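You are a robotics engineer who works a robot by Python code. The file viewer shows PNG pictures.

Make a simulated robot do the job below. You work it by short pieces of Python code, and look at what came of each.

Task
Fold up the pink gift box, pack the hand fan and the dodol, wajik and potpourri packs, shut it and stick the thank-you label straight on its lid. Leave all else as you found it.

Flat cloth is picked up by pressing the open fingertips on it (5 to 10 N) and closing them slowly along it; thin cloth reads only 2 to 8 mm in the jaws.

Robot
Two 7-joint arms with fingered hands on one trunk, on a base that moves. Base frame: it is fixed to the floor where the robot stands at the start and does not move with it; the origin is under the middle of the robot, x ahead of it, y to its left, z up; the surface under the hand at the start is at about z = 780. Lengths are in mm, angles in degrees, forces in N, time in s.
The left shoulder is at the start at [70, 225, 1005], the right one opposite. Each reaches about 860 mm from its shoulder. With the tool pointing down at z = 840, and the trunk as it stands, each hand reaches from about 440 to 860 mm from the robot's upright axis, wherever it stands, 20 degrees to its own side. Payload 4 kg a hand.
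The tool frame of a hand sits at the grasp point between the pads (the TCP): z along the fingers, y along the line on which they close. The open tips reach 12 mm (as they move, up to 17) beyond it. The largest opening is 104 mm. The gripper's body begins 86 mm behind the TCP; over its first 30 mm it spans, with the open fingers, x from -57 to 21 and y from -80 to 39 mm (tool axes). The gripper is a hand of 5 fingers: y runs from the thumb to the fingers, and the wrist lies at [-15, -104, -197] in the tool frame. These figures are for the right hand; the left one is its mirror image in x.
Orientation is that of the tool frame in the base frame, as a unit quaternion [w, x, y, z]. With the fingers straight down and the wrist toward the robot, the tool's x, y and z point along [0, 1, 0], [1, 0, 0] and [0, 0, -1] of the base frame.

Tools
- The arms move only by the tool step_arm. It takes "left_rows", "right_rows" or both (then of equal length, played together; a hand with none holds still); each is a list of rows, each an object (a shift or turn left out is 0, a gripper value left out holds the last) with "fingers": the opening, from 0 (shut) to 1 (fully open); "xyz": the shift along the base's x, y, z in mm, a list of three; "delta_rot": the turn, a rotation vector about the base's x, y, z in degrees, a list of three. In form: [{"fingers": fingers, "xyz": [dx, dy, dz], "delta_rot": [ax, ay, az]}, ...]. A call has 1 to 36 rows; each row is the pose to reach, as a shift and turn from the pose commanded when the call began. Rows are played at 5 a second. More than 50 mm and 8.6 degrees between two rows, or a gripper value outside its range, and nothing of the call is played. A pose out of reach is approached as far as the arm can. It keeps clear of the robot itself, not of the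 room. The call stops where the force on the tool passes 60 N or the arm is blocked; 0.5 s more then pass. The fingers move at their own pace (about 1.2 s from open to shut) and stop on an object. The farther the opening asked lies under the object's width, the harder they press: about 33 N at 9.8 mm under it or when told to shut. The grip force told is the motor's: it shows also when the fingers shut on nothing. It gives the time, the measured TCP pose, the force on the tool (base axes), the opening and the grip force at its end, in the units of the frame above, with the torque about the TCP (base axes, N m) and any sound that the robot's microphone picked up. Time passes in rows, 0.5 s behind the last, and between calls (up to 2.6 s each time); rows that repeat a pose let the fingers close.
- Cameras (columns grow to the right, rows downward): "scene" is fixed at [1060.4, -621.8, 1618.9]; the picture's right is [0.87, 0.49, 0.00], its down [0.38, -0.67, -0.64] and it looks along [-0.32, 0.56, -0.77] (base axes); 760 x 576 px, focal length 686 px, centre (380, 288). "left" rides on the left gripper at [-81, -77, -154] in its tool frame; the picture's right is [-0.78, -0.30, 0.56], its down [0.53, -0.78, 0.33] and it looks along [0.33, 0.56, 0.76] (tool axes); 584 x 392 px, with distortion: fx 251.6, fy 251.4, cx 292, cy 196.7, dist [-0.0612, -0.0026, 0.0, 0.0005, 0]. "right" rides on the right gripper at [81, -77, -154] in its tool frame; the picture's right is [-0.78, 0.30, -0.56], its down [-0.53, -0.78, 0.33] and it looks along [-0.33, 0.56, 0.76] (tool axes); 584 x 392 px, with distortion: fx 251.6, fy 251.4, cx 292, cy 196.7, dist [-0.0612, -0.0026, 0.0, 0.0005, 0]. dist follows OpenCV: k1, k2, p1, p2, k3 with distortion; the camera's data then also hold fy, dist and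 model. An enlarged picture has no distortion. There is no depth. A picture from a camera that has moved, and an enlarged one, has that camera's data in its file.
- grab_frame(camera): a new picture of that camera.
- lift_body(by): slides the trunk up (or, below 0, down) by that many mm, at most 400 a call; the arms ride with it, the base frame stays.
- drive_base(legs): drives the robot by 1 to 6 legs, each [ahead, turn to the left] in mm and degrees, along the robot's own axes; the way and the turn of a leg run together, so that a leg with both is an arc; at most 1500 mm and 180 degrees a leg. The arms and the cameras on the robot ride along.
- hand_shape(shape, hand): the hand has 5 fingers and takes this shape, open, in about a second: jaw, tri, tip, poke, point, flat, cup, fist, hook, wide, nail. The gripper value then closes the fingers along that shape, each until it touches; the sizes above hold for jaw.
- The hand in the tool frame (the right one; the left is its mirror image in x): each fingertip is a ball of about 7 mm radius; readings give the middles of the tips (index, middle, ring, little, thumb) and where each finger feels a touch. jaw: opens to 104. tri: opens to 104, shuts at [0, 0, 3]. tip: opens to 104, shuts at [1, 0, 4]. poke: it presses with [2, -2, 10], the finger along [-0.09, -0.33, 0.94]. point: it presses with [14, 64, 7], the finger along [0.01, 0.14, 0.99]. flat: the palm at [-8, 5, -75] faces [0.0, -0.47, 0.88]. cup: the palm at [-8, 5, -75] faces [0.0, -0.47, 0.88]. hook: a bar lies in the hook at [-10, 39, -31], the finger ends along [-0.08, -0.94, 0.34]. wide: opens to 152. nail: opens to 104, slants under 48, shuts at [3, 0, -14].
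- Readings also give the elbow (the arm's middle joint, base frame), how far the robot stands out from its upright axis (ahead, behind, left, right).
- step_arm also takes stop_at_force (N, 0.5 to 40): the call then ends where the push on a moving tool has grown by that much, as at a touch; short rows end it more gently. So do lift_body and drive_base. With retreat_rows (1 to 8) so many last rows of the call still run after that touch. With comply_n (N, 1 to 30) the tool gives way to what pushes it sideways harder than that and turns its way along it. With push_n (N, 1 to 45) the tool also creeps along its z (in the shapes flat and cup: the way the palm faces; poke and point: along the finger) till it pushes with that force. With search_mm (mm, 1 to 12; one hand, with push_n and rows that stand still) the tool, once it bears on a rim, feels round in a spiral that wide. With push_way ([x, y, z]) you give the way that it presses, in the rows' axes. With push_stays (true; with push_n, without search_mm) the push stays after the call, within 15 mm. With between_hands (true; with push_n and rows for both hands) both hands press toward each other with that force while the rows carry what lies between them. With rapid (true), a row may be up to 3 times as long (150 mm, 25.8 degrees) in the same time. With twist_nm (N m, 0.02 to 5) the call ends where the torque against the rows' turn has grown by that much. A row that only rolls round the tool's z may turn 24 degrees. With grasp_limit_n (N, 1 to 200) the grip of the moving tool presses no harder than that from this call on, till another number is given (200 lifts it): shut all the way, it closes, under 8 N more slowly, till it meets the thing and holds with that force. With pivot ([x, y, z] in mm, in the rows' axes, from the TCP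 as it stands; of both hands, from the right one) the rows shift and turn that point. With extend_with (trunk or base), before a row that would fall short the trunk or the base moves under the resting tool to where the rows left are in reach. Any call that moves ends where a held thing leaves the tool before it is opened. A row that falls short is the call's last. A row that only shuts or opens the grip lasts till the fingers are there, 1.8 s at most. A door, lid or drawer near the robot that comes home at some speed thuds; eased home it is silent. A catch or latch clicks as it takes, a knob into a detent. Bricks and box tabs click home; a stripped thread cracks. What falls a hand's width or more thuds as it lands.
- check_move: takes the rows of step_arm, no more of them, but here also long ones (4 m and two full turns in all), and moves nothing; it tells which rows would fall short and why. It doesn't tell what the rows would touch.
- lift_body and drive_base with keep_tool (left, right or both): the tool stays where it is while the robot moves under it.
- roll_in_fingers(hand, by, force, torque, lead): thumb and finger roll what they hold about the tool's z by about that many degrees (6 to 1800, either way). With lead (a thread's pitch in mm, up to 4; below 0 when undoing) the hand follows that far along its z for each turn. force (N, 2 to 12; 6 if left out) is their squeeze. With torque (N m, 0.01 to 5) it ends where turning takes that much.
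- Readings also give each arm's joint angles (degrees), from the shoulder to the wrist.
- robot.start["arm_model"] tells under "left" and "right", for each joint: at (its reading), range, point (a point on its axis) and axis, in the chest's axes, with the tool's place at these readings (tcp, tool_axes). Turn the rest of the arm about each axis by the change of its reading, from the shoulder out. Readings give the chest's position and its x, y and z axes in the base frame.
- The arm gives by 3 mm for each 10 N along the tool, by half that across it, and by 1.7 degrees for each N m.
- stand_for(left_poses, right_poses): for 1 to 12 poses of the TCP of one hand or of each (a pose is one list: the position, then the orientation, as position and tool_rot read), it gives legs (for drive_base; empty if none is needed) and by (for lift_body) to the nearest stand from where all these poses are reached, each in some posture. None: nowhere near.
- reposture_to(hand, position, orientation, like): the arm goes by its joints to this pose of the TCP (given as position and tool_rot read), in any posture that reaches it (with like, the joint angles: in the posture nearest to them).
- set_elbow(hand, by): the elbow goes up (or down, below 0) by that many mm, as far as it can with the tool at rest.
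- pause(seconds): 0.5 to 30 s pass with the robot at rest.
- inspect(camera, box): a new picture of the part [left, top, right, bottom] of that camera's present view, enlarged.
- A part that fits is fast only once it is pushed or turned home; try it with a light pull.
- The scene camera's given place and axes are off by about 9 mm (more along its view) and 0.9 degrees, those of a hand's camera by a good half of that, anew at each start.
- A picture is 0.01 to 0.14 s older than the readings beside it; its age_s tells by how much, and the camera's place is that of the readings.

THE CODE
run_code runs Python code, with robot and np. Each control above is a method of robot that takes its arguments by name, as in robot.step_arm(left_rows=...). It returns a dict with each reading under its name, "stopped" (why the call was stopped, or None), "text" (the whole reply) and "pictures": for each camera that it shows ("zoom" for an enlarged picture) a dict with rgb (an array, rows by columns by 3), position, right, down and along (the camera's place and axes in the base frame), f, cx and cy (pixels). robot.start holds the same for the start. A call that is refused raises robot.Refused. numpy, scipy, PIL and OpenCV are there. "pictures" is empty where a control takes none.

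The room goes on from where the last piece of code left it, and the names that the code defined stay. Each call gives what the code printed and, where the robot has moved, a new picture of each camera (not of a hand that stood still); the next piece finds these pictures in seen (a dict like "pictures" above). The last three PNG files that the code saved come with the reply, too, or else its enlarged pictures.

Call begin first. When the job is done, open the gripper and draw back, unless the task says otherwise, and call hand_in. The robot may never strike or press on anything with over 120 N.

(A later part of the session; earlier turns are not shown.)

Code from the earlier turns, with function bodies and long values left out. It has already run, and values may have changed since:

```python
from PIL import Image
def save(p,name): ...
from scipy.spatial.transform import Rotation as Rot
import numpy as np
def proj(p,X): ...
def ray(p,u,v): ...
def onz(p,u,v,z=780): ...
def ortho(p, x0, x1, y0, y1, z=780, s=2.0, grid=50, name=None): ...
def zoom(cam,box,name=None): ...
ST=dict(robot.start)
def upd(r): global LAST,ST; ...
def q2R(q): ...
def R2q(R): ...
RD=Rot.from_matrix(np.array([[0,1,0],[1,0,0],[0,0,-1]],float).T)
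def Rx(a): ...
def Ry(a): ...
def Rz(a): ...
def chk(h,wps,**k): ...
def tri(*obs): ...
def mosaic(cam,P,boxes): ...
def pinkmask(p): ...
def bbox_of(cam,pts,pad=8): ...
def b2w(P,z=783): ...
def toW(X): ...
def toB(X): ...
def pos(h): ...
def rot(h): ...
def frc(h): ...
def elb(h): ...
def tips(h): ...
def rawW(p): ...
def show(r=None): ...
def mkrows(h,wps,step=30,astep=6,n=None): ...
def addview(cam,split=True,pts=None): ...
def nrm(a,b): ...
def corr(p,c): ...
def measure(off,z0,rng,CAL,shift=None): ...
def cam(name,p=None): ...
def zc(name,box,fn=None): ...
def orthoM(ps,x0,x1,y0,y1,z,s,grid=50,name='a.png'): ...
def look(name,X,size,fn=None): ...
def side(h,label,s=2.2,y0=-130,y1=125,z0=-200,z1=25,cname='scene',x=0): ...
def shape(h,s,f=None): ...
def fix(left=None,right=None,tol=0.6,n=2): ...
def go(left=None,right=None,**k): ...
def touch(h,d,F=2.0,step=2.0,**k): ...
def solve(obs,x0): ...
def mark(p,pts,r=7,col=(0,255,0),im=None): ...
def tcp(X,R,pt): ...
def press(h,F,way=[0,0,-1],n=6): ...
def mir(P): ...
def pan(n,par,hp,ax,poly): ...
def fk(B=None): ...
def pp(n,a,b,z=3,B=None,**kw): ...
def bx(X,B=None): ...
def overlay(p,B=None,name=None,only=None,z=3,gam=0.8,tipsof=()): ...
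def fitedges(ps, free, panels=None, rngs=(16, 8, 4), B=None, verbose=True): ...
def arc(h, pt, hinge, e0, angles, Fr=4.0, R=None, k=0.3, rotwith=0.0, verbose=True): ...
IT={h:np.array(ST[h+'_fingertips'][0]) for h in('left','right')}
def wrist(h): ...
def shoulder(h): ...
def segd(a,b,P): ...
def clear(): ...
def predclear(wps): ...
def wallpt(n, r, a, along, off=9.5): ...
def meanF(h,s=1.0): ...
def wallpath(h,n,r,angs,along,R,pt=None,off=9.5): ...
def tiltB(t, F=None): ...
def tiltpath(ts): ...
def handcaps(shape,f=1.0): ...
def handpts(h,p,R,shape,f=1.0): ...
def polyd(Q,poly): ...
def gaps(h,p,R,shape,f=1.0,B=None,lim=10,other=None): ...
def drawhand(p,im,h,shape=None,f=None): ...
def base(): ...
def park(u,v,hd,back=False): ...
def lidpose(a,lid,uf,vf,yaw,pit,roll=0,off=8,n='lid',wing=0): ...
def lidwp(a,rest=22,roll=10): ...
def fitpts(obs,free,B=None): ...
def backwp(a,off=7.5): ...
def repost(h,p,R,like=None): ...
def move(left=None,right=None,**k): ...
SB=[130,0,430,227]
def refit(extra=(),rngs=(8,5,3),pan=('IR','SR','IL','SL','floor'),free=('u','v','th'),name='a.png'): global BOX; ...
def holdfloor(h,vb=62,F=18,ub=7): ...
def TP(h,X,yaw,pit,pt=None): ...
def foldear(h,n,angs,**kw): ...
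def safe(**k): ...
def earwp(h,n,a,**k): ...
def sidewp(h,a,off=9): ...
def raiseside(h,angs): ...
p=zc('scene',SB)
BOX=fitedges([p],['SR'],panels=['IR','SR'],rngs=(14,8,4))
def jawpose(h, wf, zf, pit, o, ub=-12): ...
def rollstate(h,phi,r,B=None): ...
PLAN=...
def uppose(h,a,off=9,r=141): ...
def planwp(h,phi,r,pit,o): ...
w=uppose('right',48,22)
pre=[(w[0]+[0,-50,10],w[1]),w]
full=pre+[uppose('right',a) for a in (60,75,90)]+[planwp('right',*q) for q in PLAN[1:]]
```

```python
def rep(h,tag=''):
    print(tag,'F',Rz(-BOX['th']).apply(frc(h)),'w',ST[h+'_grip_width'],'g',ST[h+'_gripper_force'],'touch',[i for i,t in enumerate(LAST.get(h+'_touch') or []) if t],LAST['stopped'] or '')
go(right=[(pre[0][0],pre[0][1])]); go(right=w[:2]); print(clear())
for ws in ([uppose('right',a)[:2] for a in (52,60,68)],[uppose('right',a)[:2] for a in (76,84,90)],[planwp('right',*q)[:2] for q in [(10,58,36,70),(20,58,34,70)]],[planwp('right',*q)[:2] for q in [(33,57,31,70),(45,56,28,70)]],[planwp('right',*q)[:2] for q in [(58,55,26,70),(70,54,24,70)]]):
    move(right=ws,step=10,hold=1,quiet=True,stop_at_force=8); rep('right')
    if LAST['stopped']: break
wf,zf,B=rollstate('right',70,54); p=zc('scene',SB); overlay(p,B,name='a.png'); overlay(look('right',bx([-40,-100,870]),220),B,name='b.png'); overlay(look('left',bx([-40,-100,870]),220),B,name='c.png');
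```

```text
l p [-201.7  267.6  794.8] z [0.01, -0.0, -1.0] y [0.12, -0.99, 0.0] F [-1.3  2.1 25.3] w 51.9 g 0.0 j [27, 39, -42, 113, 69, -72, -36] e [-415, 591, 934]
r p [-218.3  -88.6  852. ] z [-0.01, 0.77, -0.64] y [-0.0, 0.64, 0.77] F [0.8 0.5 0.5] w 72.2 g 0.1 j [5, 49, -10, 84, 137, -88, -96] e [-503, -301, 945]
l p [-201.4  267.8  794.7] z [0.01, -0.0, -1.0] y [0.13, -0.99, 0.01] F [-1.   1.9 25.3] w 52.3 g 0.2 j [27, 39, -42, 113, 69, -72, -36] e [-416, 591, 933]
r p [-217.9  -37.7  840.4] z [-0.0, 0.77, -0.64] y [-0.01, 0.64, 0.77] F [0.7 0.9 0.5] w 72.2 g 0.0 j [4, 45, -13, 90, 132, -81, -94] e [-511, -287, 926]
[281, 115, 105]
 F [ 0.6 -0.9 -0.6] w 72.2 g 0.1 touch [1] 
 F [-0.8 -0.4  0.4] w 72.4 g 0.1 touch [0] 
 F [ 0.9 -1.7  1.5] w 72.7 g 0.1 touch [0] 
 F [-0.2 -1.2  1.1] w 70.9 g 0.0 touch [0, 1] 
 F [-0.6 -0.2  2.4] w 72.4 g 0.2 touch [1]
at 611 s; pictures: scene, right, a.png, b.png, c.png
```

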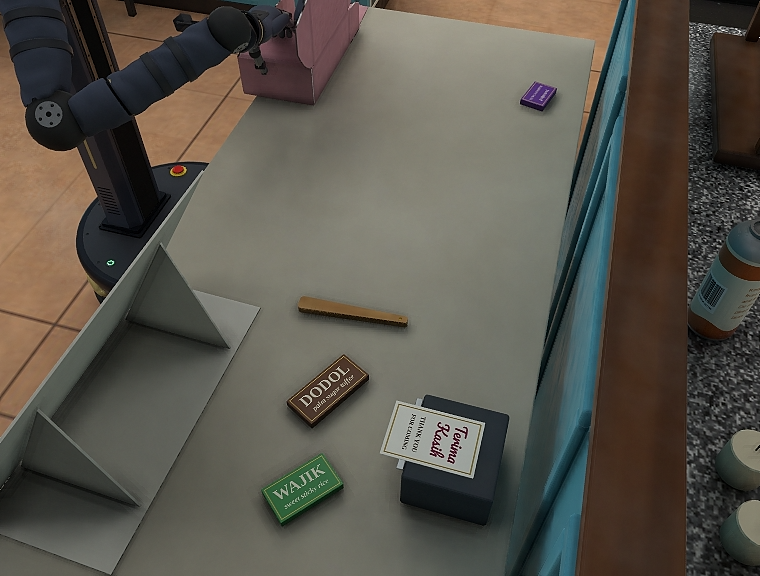

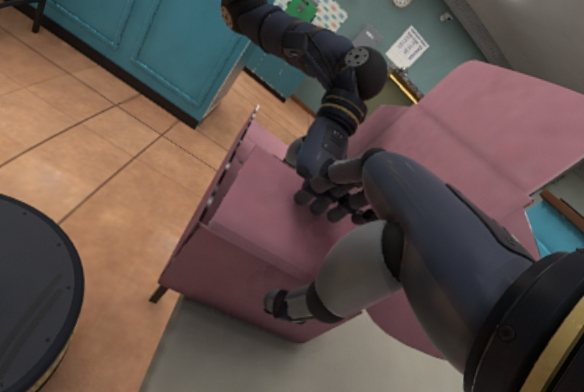

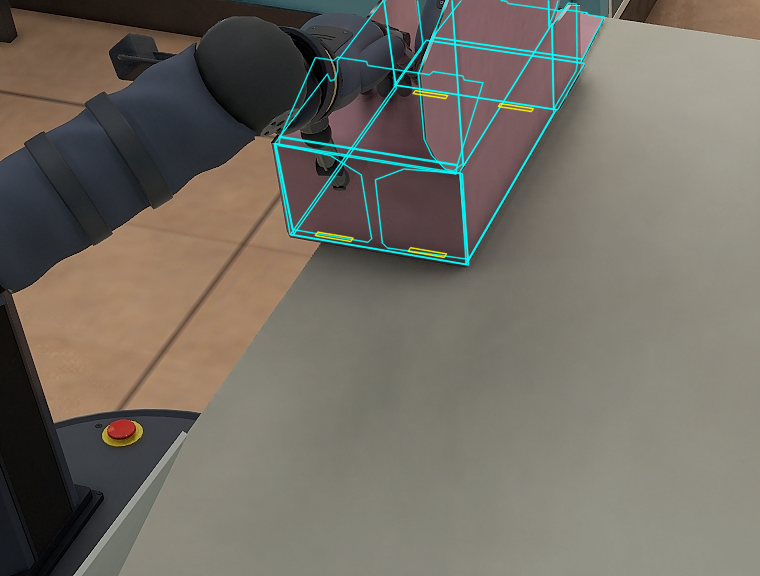

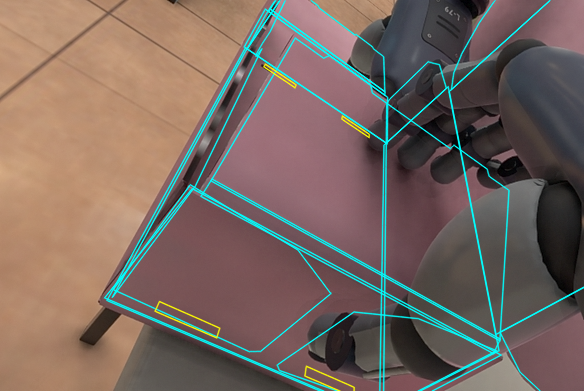

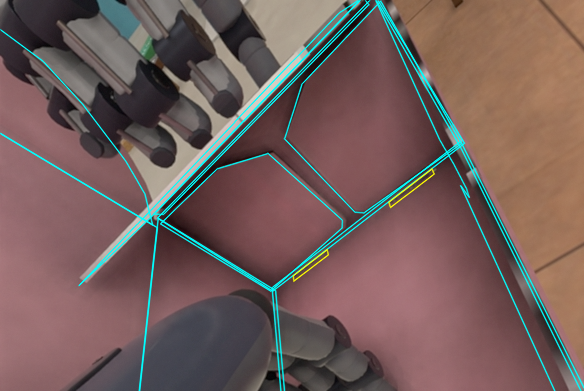

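```python
seq=[[(80,53,23,70,None),(90,52,22,70,None)],[(92,52,22,64,1),(95,52,21,59,1)],[(105,52,17,55,1)],[(120,52,12,51,1)],[(135,52,7,45,1)],[(150,52,3,35,1)]]
def roll(h,seq,F=12):
    for s in seq:
        ws=[]
        for phi,r,pit,o,setf in s:
            q=planwp(h,phi,r,pit,o); ws.append(q if setf else q[:2])
        move(**{h:ws},step=25,hold=2,quiet=True,stop_at_force=F); rep(h,str(s[-1]))
        if LAST['stopped']: return False
    return True
roll('right',seq)
wf,zf,B=rollstate('right',150,54); p=zc('scene',SB); overlay(p,B,name='a.png'); look('right',bx([-40,-100,850]),220,'b.png'); look('left',bx([-20,-100,830]),220,'c.png');
```

```text
(90, 52, 22, 70, None) F [-0.6 -0.2  1.9] w 72.4 g 0.0 touch [1] 
(95, 52, 21, 59, 1) F [-1.2  0.4  1.1] w 59.4 g 0.1 touch [1] 
(105, 52, 17, 55, 1) F [-0.3 -2.6  1.4] w 54.0 g 1.8 touch [0, 1, 4] 
(120, 52, 12, 51, 1) F [ 0.1 -2.5  3. ] w 50.6 g 1.0 touch [0, 4] 
(135, 52, 7, 45, 1) F [-0.4 -2.5  3.8] w 42.1 g 2.1 touch [0, 1, 2, 4] 
(150, 52, 3, 35, 1) F [ 0.9 -3.5  4.2] w 34.0 g 3.3 touch [0, 4]
at 620 s; pictures: scene, right, a.png, b.png, c.png
```

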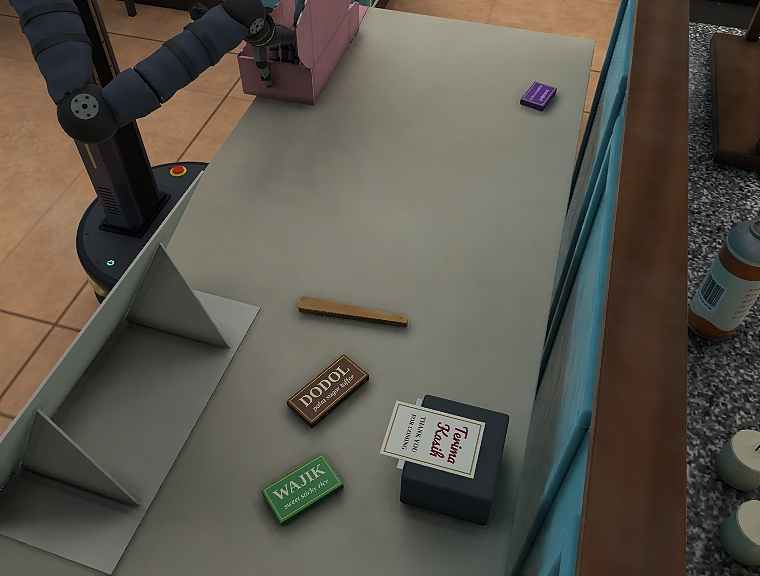

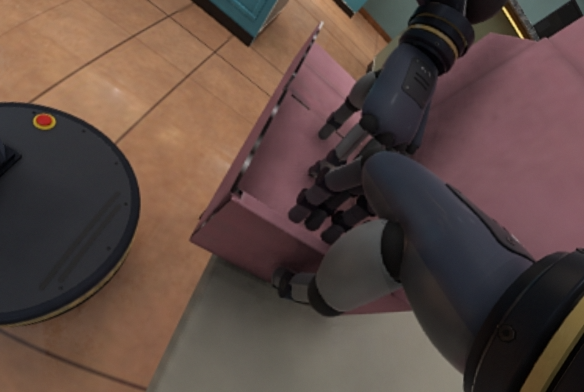

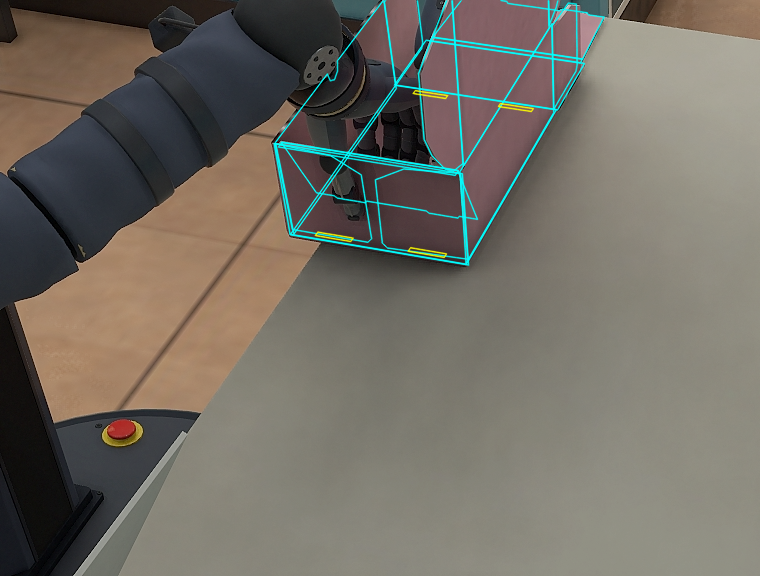

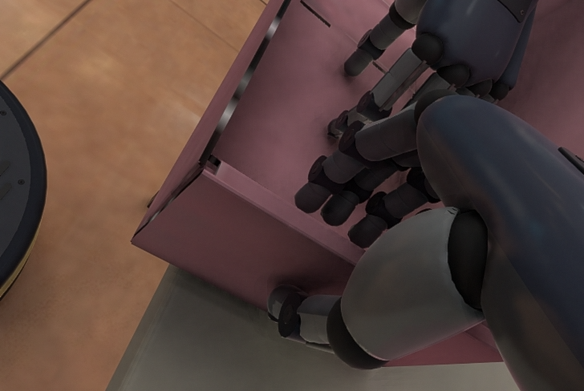

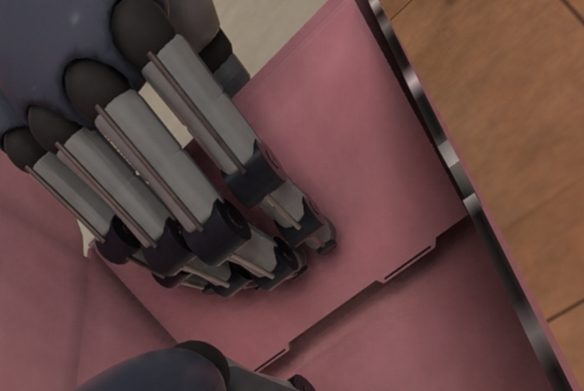

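```python
seq=[[(160,55,1,28,1)],[(168,56,0,21,1)],[(174,57,0,15,1)],[(179,57,0,10,1)]]
for s in seq:
    ok=roll('right',[s]); print([l for l in LAST['text'].split('\n') if not l.startswith(('left','right','t:','chest','trunk','robot','stands'))])
    if not ok: break
look('right',bx([-40,-100,850]),220,'b.png'); look('left',bx([-20,-110,800]),160,'c.png');
```

```text
(160, 55, 1, 28, 1) F [-0.8 -7.8  3.9] w 26.6 g 20.2 touch [0, 1, 4] stopped in row 2 (right hand): the force on the tool changed by as much as was asked; the commanded pose now lies on the row's line, as far along as the tool got
["stopped in row 2 (right hand): the force on the tool changed by as much as was asked; the commanded pose now lies on the row's line, as far along as the tool got"]
at 621 s; pictures: scene, right, b.png, c.png
```

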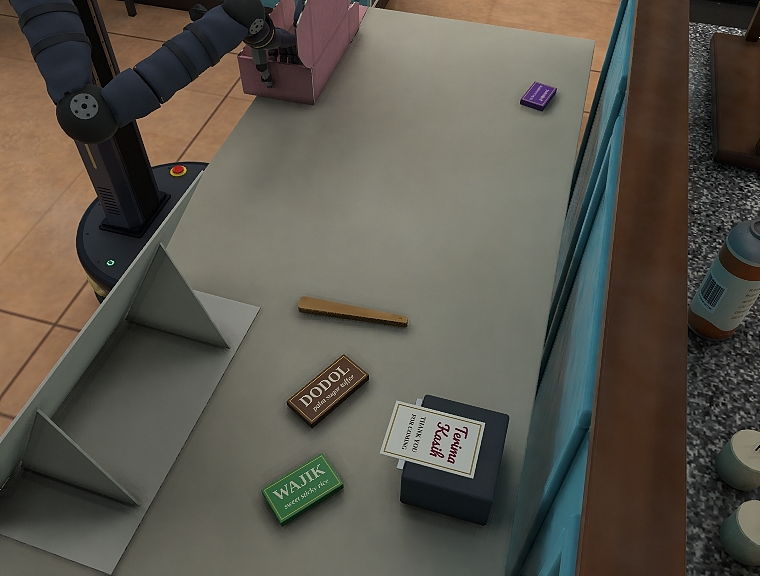

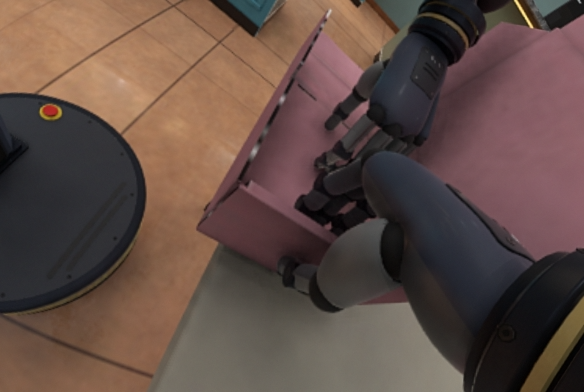

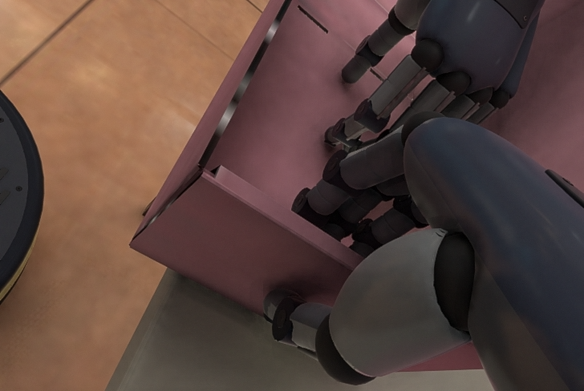

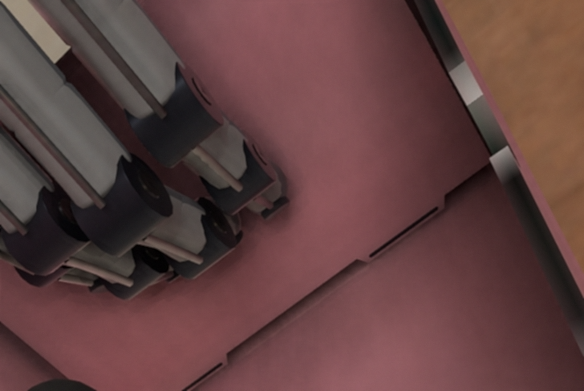

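```python
wf,zf,B=rollstate('right',160,54)
p1=look('right',bx([-76,-116,855]),60,'a.png'); p2=look('left',bx([-40,-90,785]),70); overlay(p2,B,name='b.png',only=['IR','floor'],z=0)
Image.fromarray(np.hstack([overlay(p1,B,only=[]),overlay(p1,B,only=['SR','PR','IR'],z=0)])).save('a.png')
look('scene',bx([-60,-116,850]),90,'c.png')
print(Rz(-BOX['th']).apply(tips('right')-bx([0,-121,780])),LAST.get('right_touch'))
```

```text
[[-19.5  25.6  38.8]
 [ -2.3  27.5  39.3]
 [ 14.   25.7  43.1]
 [ 28.9  28.5  53.7]
 [-13.9  -8.5  40.2]] [[6.6, 12.6, 4.0], [-11.5, 11.9, 4.1], None, None, [0.5, -13.9, 2.0]]
at 621 s; pictures: b.png, a.png, c.png
```

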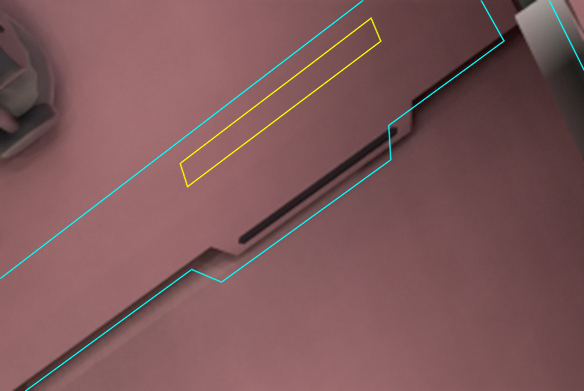

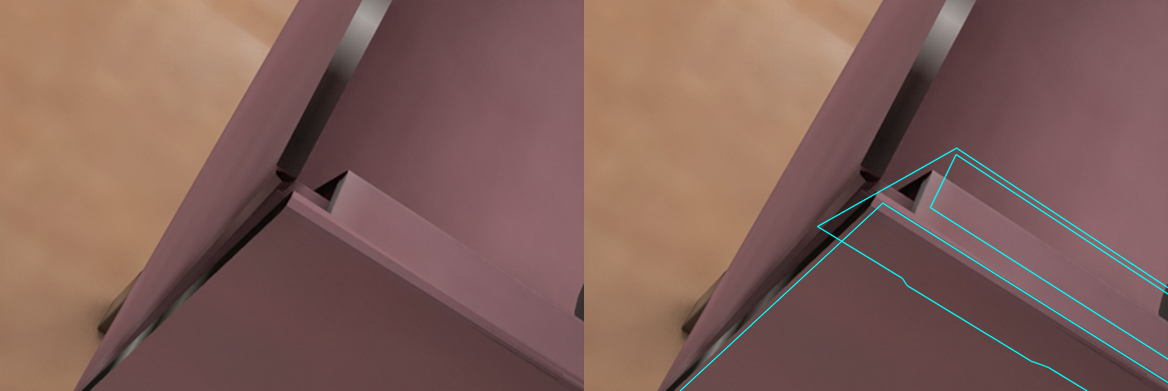

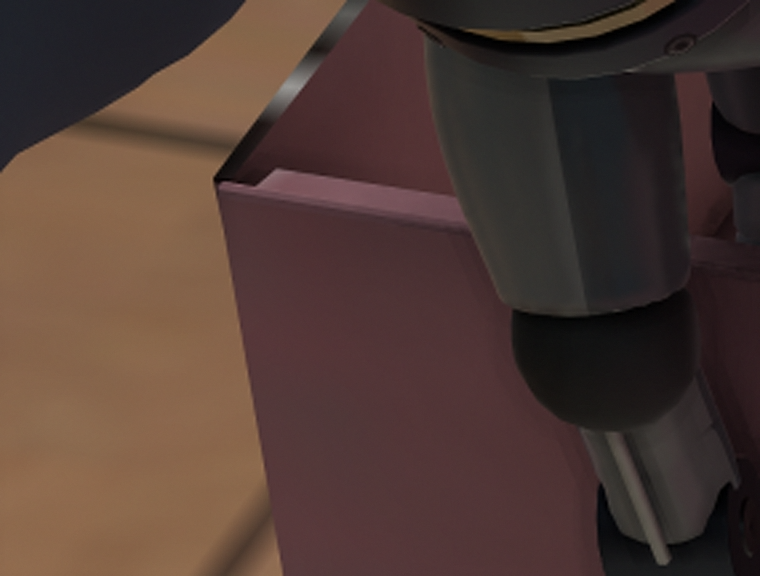

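```python
def extra(): print([l for l in LAST['text'].split('\n') if not l.startswith(('left','right','t:','chest','trunk','robot','stands'))])
vhat=Rz(BOX['th']).apply([0,1,0])
move(right=(pos('right')-vhat*2.5,None),hold=1,quiet=True); rep('right'); extra()
for o,dw in [(20,1.5),(14,2),(6,1)]:
    move(right=(pos('right')-vhat*dw,None,o/104),hold=3,quiet=True); rep('right',o); extra()
    print(Rz(-BOX['th']).apply(tips('right')-bx([0,-121,780]))[[0,1,4]].ravel())
look('right',bx([-40,-100,850]),220,'b.png'); look('left',bx([-20,-110,800]),160,'c.png');
```

```text
F [-0.  -0.5  2. ] w 31.0 g 6.8 touch [0, 2, 4] 
[]
20 F [ 0.6 -2.4 -0.8] w 22.2 g 8.9 touch [0, 1, 2, 4] 
[]
[-17.7  24.2  38.6  -1.   25.5  38.5 -11.6  -8.6  39. ]
14 F [0.6 1.1 1.9] w 19.0 g 17.2 touch [0, 1, 2, 4] 
[]
[-19.1  24.   38.6  -2.8  24.8  39.9 -13.3  -8.   40. ]
6 F [1.  0.7 3. ] w 17.9 g 24.9 touch [0, 1, 2, 3, 4] 
[]
[-19.4  22.8  39.3  -3.5  22.5  39.5 -14.7  -8.5  39.6]
at 626 s; pictures: scene, right, b.png, c.png
```

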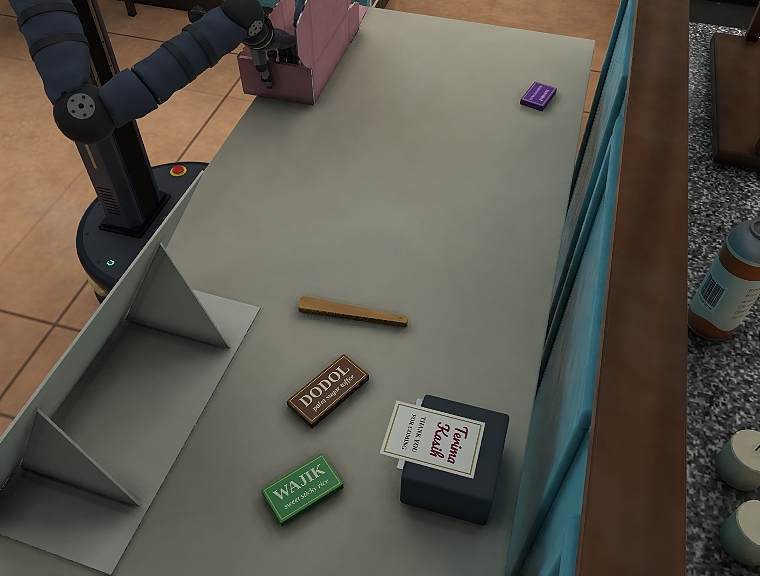

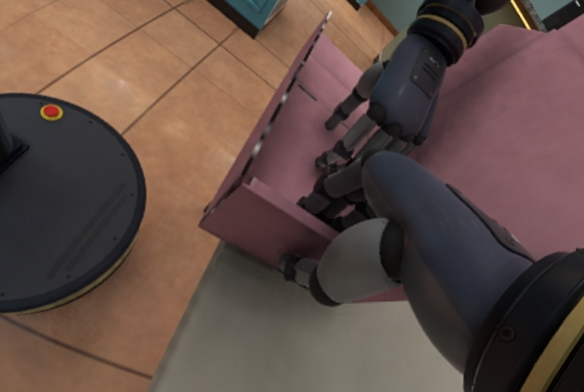

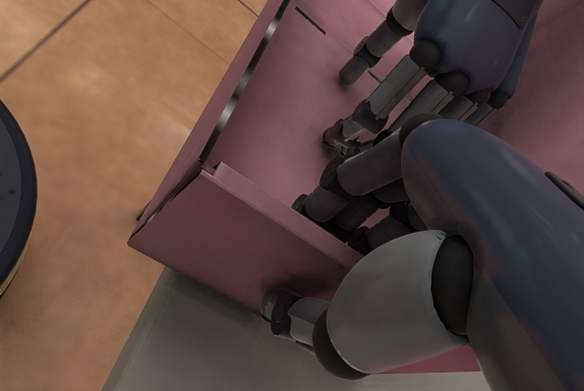

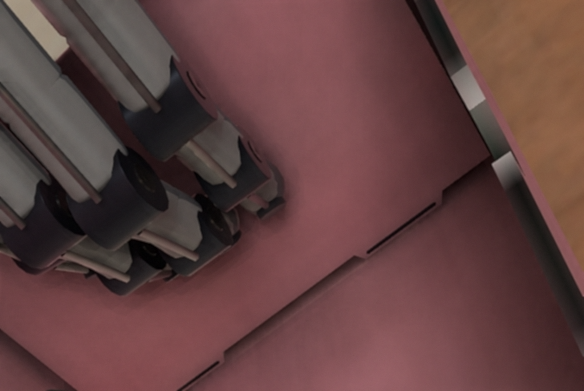

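```python
move(right=(pos('right')+vhat*3,None,26/104),hold=2,quiet=True); rep('right')
move(right=(pos('right')+vhat*2.5+[0,0,-21],None,31/104),step=7,hold=1,quiet=True,stop_at_force=12); rep('right')
print(Rz(-BOX['th']).apply(tips('right')-bx([0,-121,780]))[[0,1,4]].ravel())
for o,dw in [(22,3.5),(14,3),(0,2.5)]:
    move(right=(pos('right')-vhat*dw,None,o/104),hold=3,quiet=True,grasp_limit_n=200); rep('right',o); extra()
    print(Rz(-BOX['th']).apply(tips('right')-bx([0,-121,780]))[[0,1,4]].ravel())
look('right',bx([-40,-100,850]),220,'b.png'); look('left',bx([-20,-110,800]),160,'c.png');
```

```text
F [-0.  -0.2  0.7] w 27.0 g 0.0 touch [0, 1, 4] 
 F [ 0.2  0.9 -0.6] w 31.1 g 0.0 touch [0, 1] 
[-20.   35.   18.8  -2.2  34.9  18.6 -14.  -12.3  17.9]
22 F [-1.9 -2.6  0.1] w 23.3 g 8.4 touch [0, 1, 2, 4] 
[]
[-20.   23.8  17.5  -3.3  25.7  18.3 -14.6  -9.   18. ]
SOUND ['heard: click, click']
14 F [-1.3 -6.2  0.2] w 15.3 g 8.9 touch [0, 1, 4] 
['heard: click, click']
[-19.   14.2  16.9  -2.6  14.8  17.5 -13.1  -5.2  17.8]
0 F [-0.6 -3.5  0.2] w 12.1 g 32.6 touch [0, 1, 2, 4] 
[]
[-20.1  12.6  18.5  -1.7  13.6  18.7 -13.1  -5.9  18.6]
at 633 s; pictures: scene, right, b.png, c.png
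```

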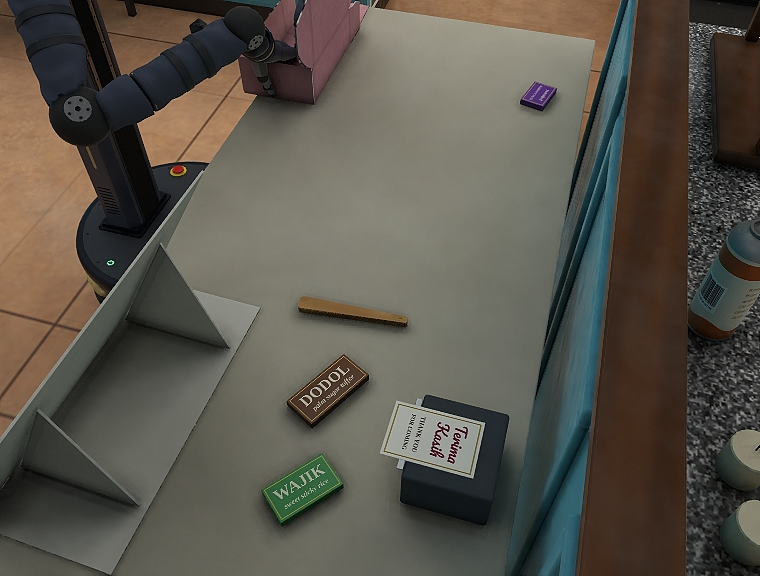

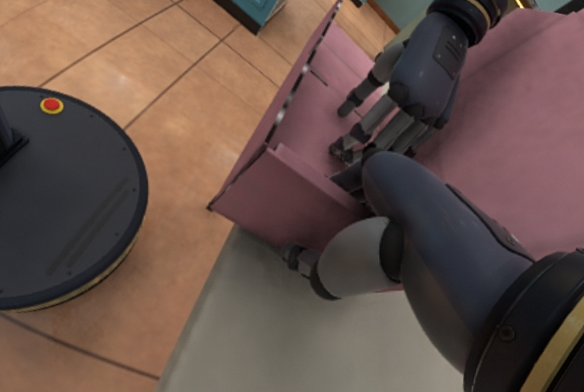

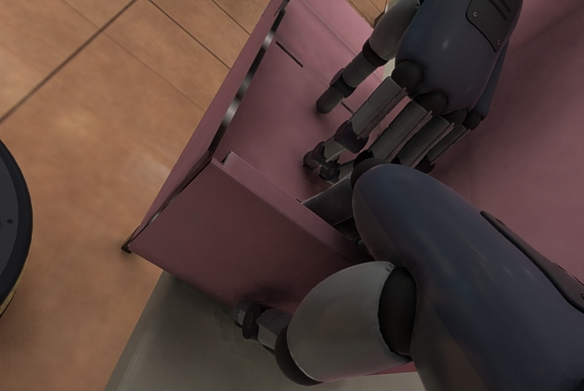

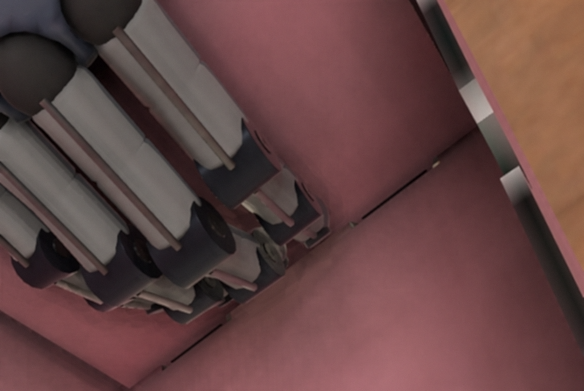

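```python
move(right=(None,None,34/104),hold=2,quiet=True)
move(right=(pos('right')+[0,0,95],None),step=20,quiet=True)
BOX.update(SR=90,PR=90,IR=90,FER=90,BER=90)
safe(left=(pos('left')+[0,0,12],None))
look('left',bx([0,-110,810]),220,'b.png')
move(left=[(bx([-15,45,830]),None),(bx([-25,60,900]),None),(bx([-70,250,930]),Rz(-60)*RD)],quiet=True)
move(right=(None,None,0.5),quiet=True)
ps=refit(('left','right'),pan=('IL','SL','floor','SR','FEL','BEL'),rngs=(6,4,3))
overlay(ps[1],name='c.png'); show()
```

```text
fit n 40 med 0.34 {'u': -204.7, 'v': 227.4, 'th': 1.1}
l p [-277.7  476.7  926.8] z [-0.0, 0.01, -1.0] y [0.5, -0.87, -0.01] F [-0.5 -0.3  0.1] w 52.3 g 0.1 j [-27, 66, 32, 132, 95, -75, -32] e [-586, 698, 1045]
r p [-219.9  104.6  896.6] z [-0.0, 0.03, -1.0] y [-0.0, 1.0, 0.03] F [ 0.3 -0.3 -0.2] w 51.2 g 0.0 j [43, 38, -47, 120, 79, -79, -26] e [-350, -251, 977]
at 642 s; pictures: scene, right, left, b.png, a.png, c.png
```

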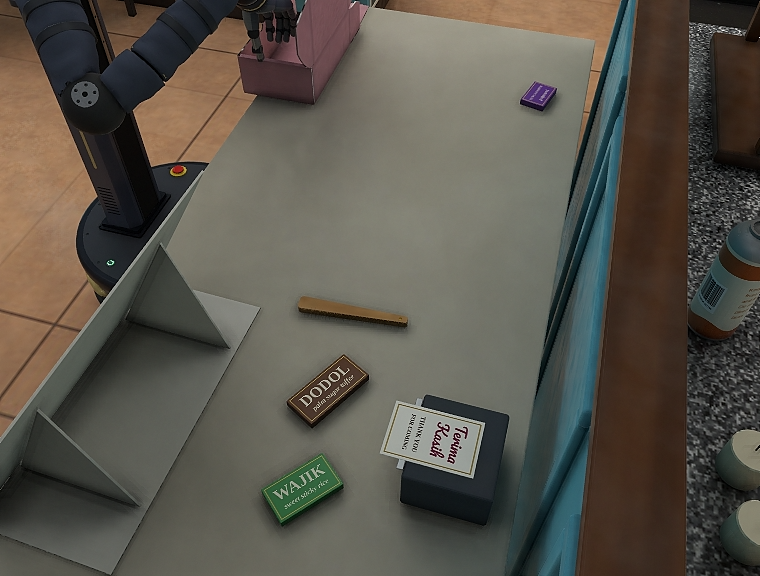

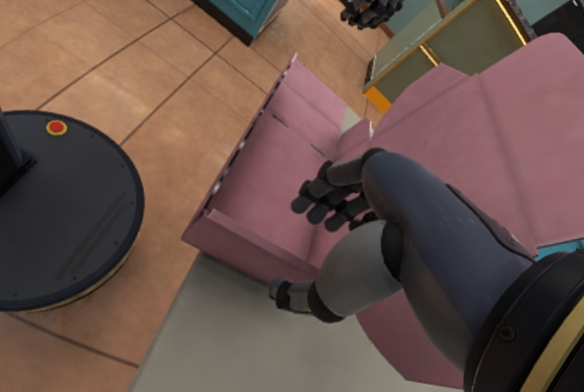

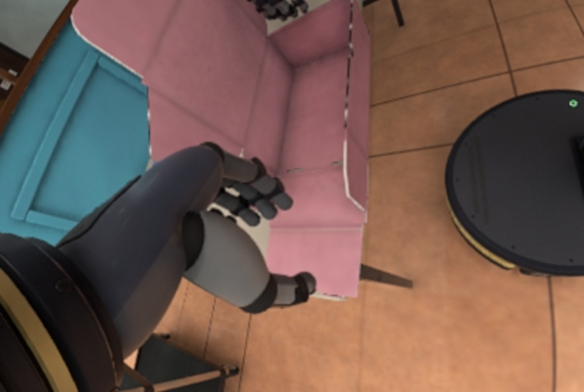

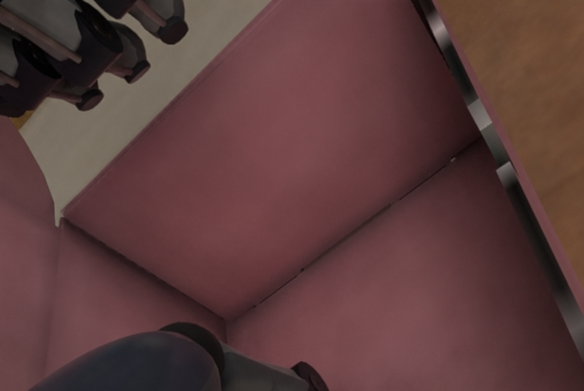

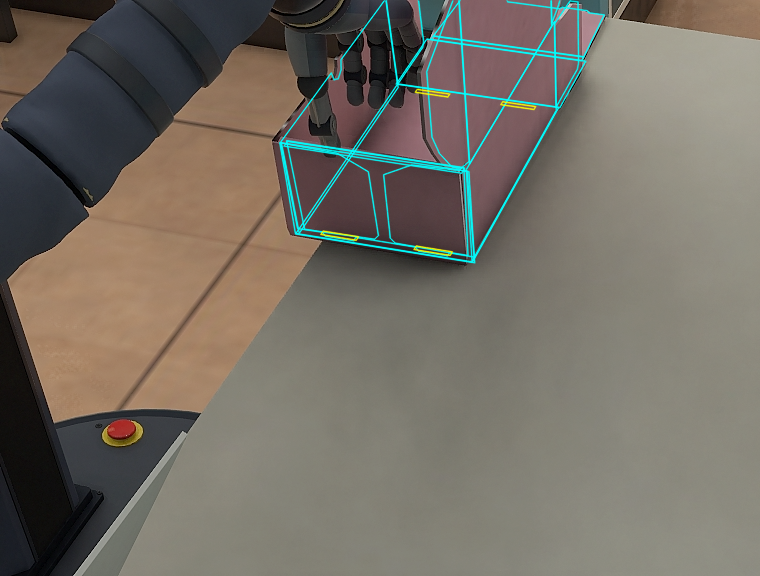

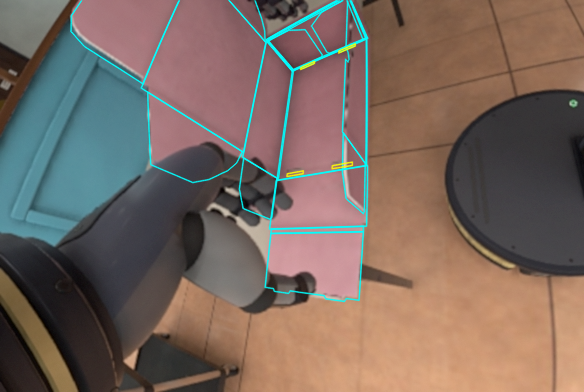

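```python
BOX=fitpts([(ps[0],(290,235),'SR',(-77.5,-121,0)),(ps[0],(468,265),'SR',(77.5,-121,0)),(ps[0],(604,14),'IL',(70.7,291,3)),(ps[1],(356,298),'IL',(-70.7,291,3))],['u','v','th'])
Rh=Rz(83+BOX['th'])*RD
print(gaps('right',bx([5,-10,794]),Rh,'jaw',0.5,lim=10))
go(right=[(bx([-15,-40,890]),Rh),(bx([-5,0,830]),Rh),(bx([5,0,802]),Rh)])
touch('right',[0,0,-15],F=3,step=1.5); press('right',24)
shape('left','point'); IT['left']=np.array([-13.8,62.8,-0.3])
w=earwp('left','FEL',-14)
pre=[TP('left',[-330,480,900],50,20),(w[0]+[-15,15,0],w[1]),w[:2]]
print([gaps('left',*q,'point',lim=8) for q in pre])
chk('left',pre+[earwp('left','FEL',a)[:2] for a in(0,30,60,90,115,135,60)]+[earwp('left','BEL',a)[:2] for a in(-10,30,60,90,115,135)])
pl=look('left',bx([-40,170,800]),300); overlay(pl,name='a.png');
```

```text
{'u': -206.4, 'v': 225.8, 'th': 0.4} res [-0.1  0.2  0.3  0.5  0.8  1.7  1.2  0.9]
{'th3-floor': 0, 'idx3-floor': 0, 'mid3-floor': 0, 'th3-table': 3, 'idx3-table': 3, 'mid3-table': 3, 'ring3-floor': 4, 'ring3-table': 6}
l p [-277.6  477.   926.6] z [-0.01, 0.01, -1.0] y [0.5, -0.87, -0.01] F [-0.  -0.6 -0.4] w 52.3 g 0.0 j [-27, 66, 32, 132, 95, -75, -32] e [-586, 698, 1045]
r p [-201.1  225.4  801.9] z [-0.0, -0.0, -1.0] y [0.12, 0.99, -0.0] F [-0.1  0.2  0. ] w 51.2 g 0.0 j [41, 20, -61, 105, 56, -70, -16] e [-332, -154, 930]
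STOPPED: stopped in row 7 (right hand): the force on the tool changed by as much as was asked; the commanded pose now lies on the row's line, as far along as the tool got
l p [-277.9  476.7  926.8] z [-0.0, 0.01, -1.0] y [0.5, -0.87, -0.01] F [ 0.1 -0.   0.3] w 52.3 g 0.0 j [-27, 66, 32, 132, 95, -75, -32] e [-586, 698, 1045]
r p [-201.4  224.7  795.9] z [0.0, 0.0, -1.0] y [0.12, 0.99, 0.0] F [-1.  -1.4  1.9] w 51.1 g 0.0 j [40, 20, -62, 104, 56, -69, -17] e [-335, -153, 929]
l p [-278.8  474.8  927.9] z [-0.0, 0.01, -1.0] y [0.5, -0.87, -0.01] F [ 0.3  0.3 -0.3] w 52.3 g 0.0 j [-27, 66, 32, 132, 95, -75, -32] e [-586, 698, 1045]
r p [-202.2  225.8  794.3] z [0.01, -0.0, -1.0] y [0.12, 0.99, -0.0] F [ 0.5 -1.6 23.4] w 54.3 g 0.1 j [40, 20, -62, 104, 56, -69, -17] e [-333, -150, 925]
[{}, {}, {}]
every row is in reach
left fingertips at the last pose, as now bent (base frame): [[245.0, 526.0, 807.0], [218.0, 614.0, 825.0], [228.0, 625.0, 831.0], [238.0, 633.0, 830.0], [220.0, 558.0, 816.0]]
at 650 s; pictures: scene, right, left, a.png
```

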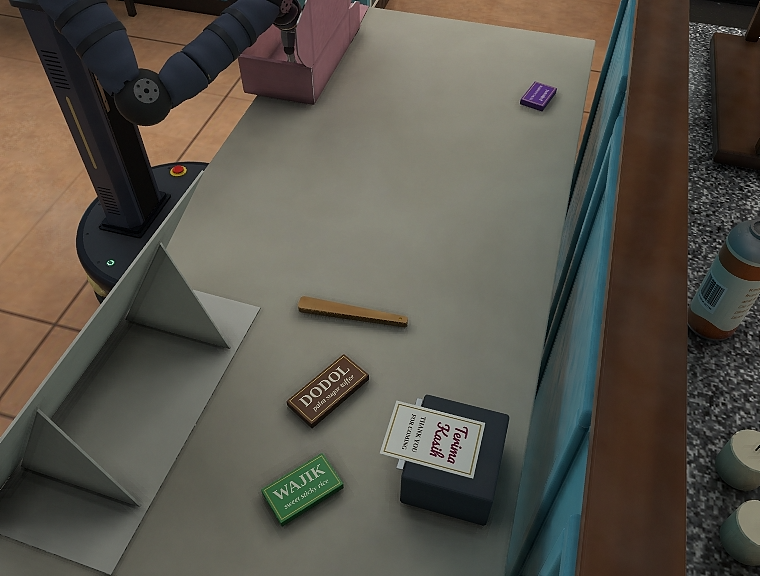

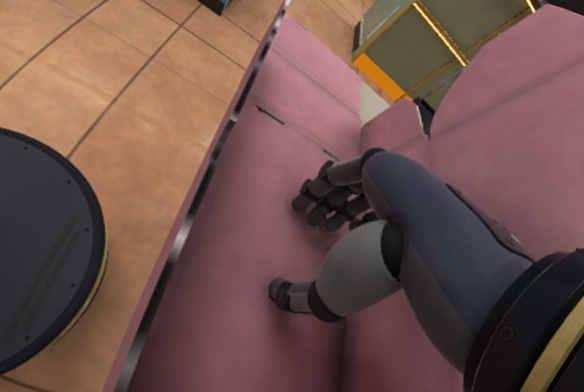

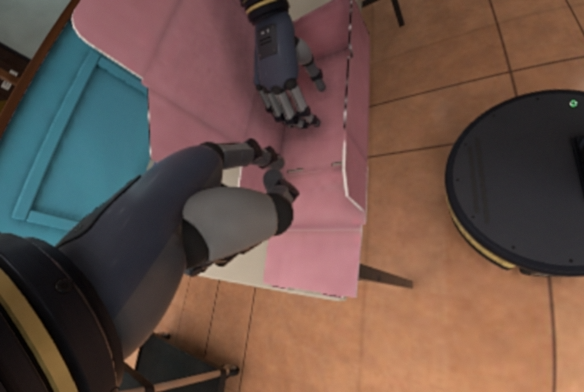

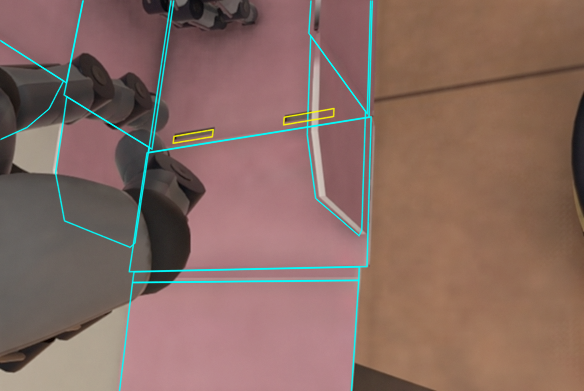

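```python
pl=cam('left'); print('wheel',onz(pl,234,371,50),'post',[onz(pl,135,385,z) for z in(500,650,800)])
go(left=pre[:2]); go(left=pre[2],step=15)
ok=foldear('left','FEL',[2,12,24,36,50,62,74,86,98,110,122,134])
if ok:
    move(left=[earwp('left','FEL',a)[:2] for a in(118,100,80,62)],step=16,hold=2)
    BOX['FEL']=88; overlay(look('left',bx([0,118,830]),260),name='b.png'); overlay(look('right',bx([0,118,830]),260),name='c.png');
```

```text
wheel [593.4 984.5  50. ] post [array([673.7, 986.6, 500. ]), array([399.1, 861.8, 650. ]), array([124.6, 736.9, 800. ])]
l p [-365.1  446.6  773.1] z [0.43, -0.19, -0.88] y [0.8, -0.37, 0.48] F [ 0.3 -0.5 -0.6] w 0.0 g 0.0 j [-53, 0, 33, 131, 89, -51, -78] e [-799, 401, 952]
r p [-202.6  225.9  794.2] z [0.01, 0.0, -1.0] y [0.12, 0.99, 0.0] F [ 0.4 -0.8 23.9] w 52.9 g 3.0 j [40, 20, -62, 104, 56, -69, -17] e [-333, -150, 924]
l p [-352.4  432.6  773.2] z [0.43, -0.19, -0.88] y [0.8, -0.37, 0.47] F [ 0.   0.  -1.6] w 0.0 g 0.1 j [-52, 1, 30, 132, 84, -48, -74] e [-797, 409, 946]
r p [-202.6  225.8  794.2] z [0.01, 0.0, -1.0] y [0.12, 0.99, 0.0] F [-0.6  0.1 24.9] w 52.9 g 3.1 j [40, 20, -62, 104, 56, -69, -17] e [-333, -150, 924]
[2, 12] [-0.2  0.5 -0.1] [[-10.1, 69.7, 5.0]] 
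[24, 36] [ 0.1  1.  -0.6] [[-10.2, 70.3, 4.5]] 
[50, 62] [-1.  -0.   0.4] [[-18.4, 67.4, 5.1]] 
[74, 86] [0.1 1.7 0.2] [[-19.6, 70.2, 3.9]] 
[98, 110] [0.2 0.3 0. ] [[-19.9, 68.0, 4.2]] 
[122, 134] [0.3 0.4 0.2] [[-18.1, 67.5, 5.4]] 
l p [-262.2  431.4  775.1] z [0.3, -0.36, -0.88] y [0.56, -0.69, 0.47] F [0.3 0.2 0.6] w 96.4 g 0.1 j [-31, 30, 19, 116, 94, -58, -71] e [-676, 562, 909]
r p [-202.7  225.9  794.1] z [0.0, 0.0, -1.0] y [0.12, 0.99, 0.0] F [-0.2 -0.5 24.1] w 52.8 g 2.6 j [40, 20, -62, 104, 56, -69, -17] e [-333, -151, 926]
at 668 s; pictures: scene, left, b.png, c.png
```

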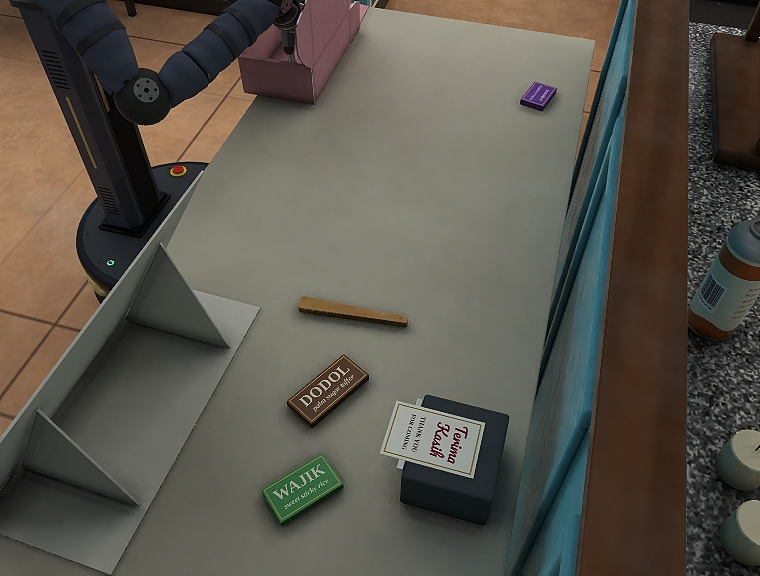

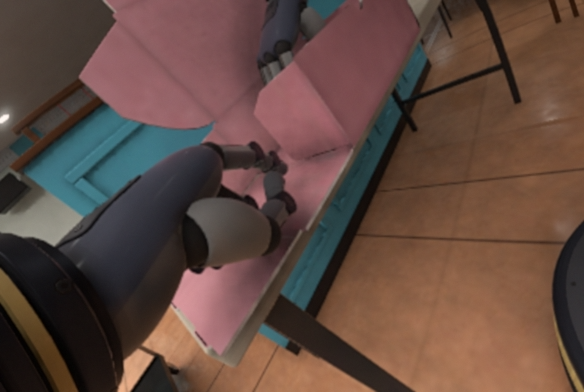

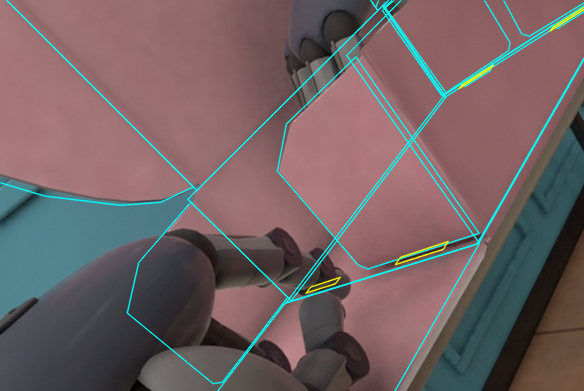

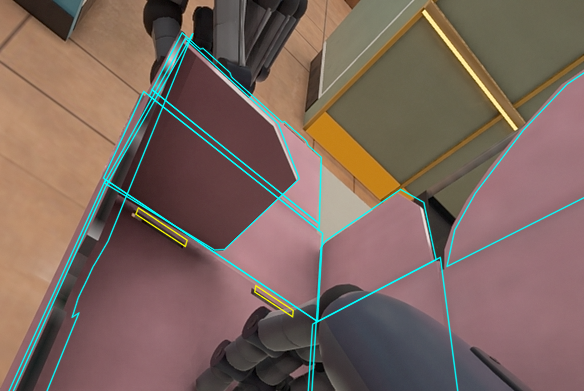

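```python
w=earwp('left','BEL',-10)
pre=[(pos('left')+[10,70,25],None),(w[0]+[0,75,30],w[1]),(w[0]+[0,45,0],w[1]),w[:2]]
print([gaps('left',q[0],q[1] or rot('left'),'point',lim=5) for q in pre[1:]])
chk('left',pre+[earwp('left','BEL',a)[:2] for a in(0,30,60,90,115,135)])
```

```text
[{}, {}, {}]
left hand would fall short: row 6, 7 (row 6: joint 6 at its end (1 is at the shoulder); short by 10.0 mm and 3.0 degrees; another posture of the arm reaches the last pose; with extend_with the robot looks for a place from which the rows are in reach)
left fingertips at the last pose, as now bent (base frame): [[243.0, 527.0, 803.0], [217.0, 612.0, 829.0], [227.0, 624.0, 833.0], [236.0, 632.0, 837.0], [218.0, 557.0, 815.0]]
at 668 s; pictures: scene
```

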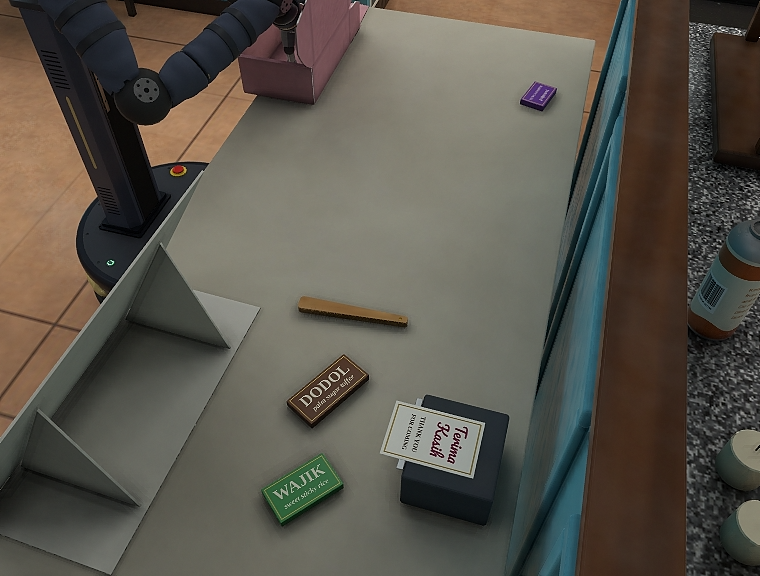

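```python
pre=[TP('left',bx([0,205,825]),75,28),TP('left',bx([96,212,812]),96,30),w[:2]]
for a,b in zip(pre[:-1],pre[1:]):
    for t in (0,0.3,0.6,0.8): print(gaps('left',a[0]*(1-t)+b[0]*t,Rot.from_rotvec((b[1]*a[1].inv()).as_rotvec()*t)*a[1],'point',lim=6),end=' ')
rows=mkrows('left',pre+[earwp('left','BEL',a)[:2] for a in(0,30,60,90,115,135)],step=40,astep=10)
t=robot.check_move(left_rows=rows)['text']; print(t)
if 'every row' in t:
    go(left=pre[:2]); go(left=pre[2],step=15)
    ok=foldear('left','BEL',[2,12,24,36,50,62,74,86,98,110,122,136])
    if ok:
        move(left=[earwp('left','BEL',a)[:2] for a in(118,100,80,62)],step=16,hold=2)
        BOX['BEL']=88; overlay(look('left',bx([0,118,830]),260),name='b.png'); overlay(look('right',bx([0,118,830]),260),name='c.png');
```

```text
{} {} {} {} {} {} {} {} every row is in reach
left fingertips at the last pose, as now bent (base frame): [[243.0, 527.0, 803.0], [217.0, 612.0, 829.0], [227.0, 624.0, 833.0], [236.0, 632.0, 837.0], [218.0, 557.0, 815.0]]
l p [-90.6 490.6 780.6] z [-0.06, -0.5, -0.86] y [-0.09, -0.86, 0.5] F [-0.6  0.4 -0.5] w 96.4 g 0.1 j [46, 33, -18, 30, 97, -108, -113] e [-333, 566, 981]
r p [-202.6  225.8  794. ] z [0.01, -0.0, -1.0] y [0.12, 0.99, -0.0] F [-0.6 -0.6 23. ] w 52.9 g 3.2 j [40, 20, -62, 104, 56, -69, -17] e [-333, -151, 926]
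l p [-86.  450.5 770.2] z [-0.12, -0.49, -0.87] y [-0.21, -0.84, 0.5] F [-0.2 -0.  -0.7] w 96.4 g 0.1 j [52, 26, -22, 21, 92, -110, -119] e [-300, 531, 994]
r p [-202.6  225.8  794. ] z [0.01, -0.0, -1.0] y [0.12, 0.99, -0.0] F [-0.6 -1.1 23.1] w 52.9 g 2.2 j [40, 20, -62, 104, 56, -69, -17] e [-333, -151, 926]
[2, 12] [ 0.7 -0.5 -0.4] [[-17.6, 67.7, 4.7]] 
[24, 36] [ 1.2  0.1 -0.4] [[-18.1, 67.9, 6.3]] 
[50, 62] [0.4 0.5 0.9] [[-19.0, 67.8, 4.9]] 
[74, 86] [-0.9  1.8 -0.1] [[-19.7, 68.3, 4.9]] 
[98, 110] [0.1 1.2 0.1] [[-11.3, 69.3, 5.4]] 
[122, 136] [-0.7  1.2 -0.7] [[-9.8, 67.8, 5.4]] 
l p [-157.5  433.4  775.5] z [-0.04, -0.47, -0.88] y [-0.08, -0.88, 0.47] F [0.5 0.3 0.8] w 96.1 g 0.1 j [21, 37, -11, 71, 103, -97, -94] e [-435, 586, 919]
r p [-202.6  225.9  793.9] z [0.01, -0.0, -1.0] y [0.12, 0.99, -0.0] F [-0.9 -0.3 22.7] w 52.4 g 1.9 j [40, 20, -62, 104, 56, -69, -17] e [-334, -154, 927]
at 685 s; pictures: scene, left, b.png, c.png
```

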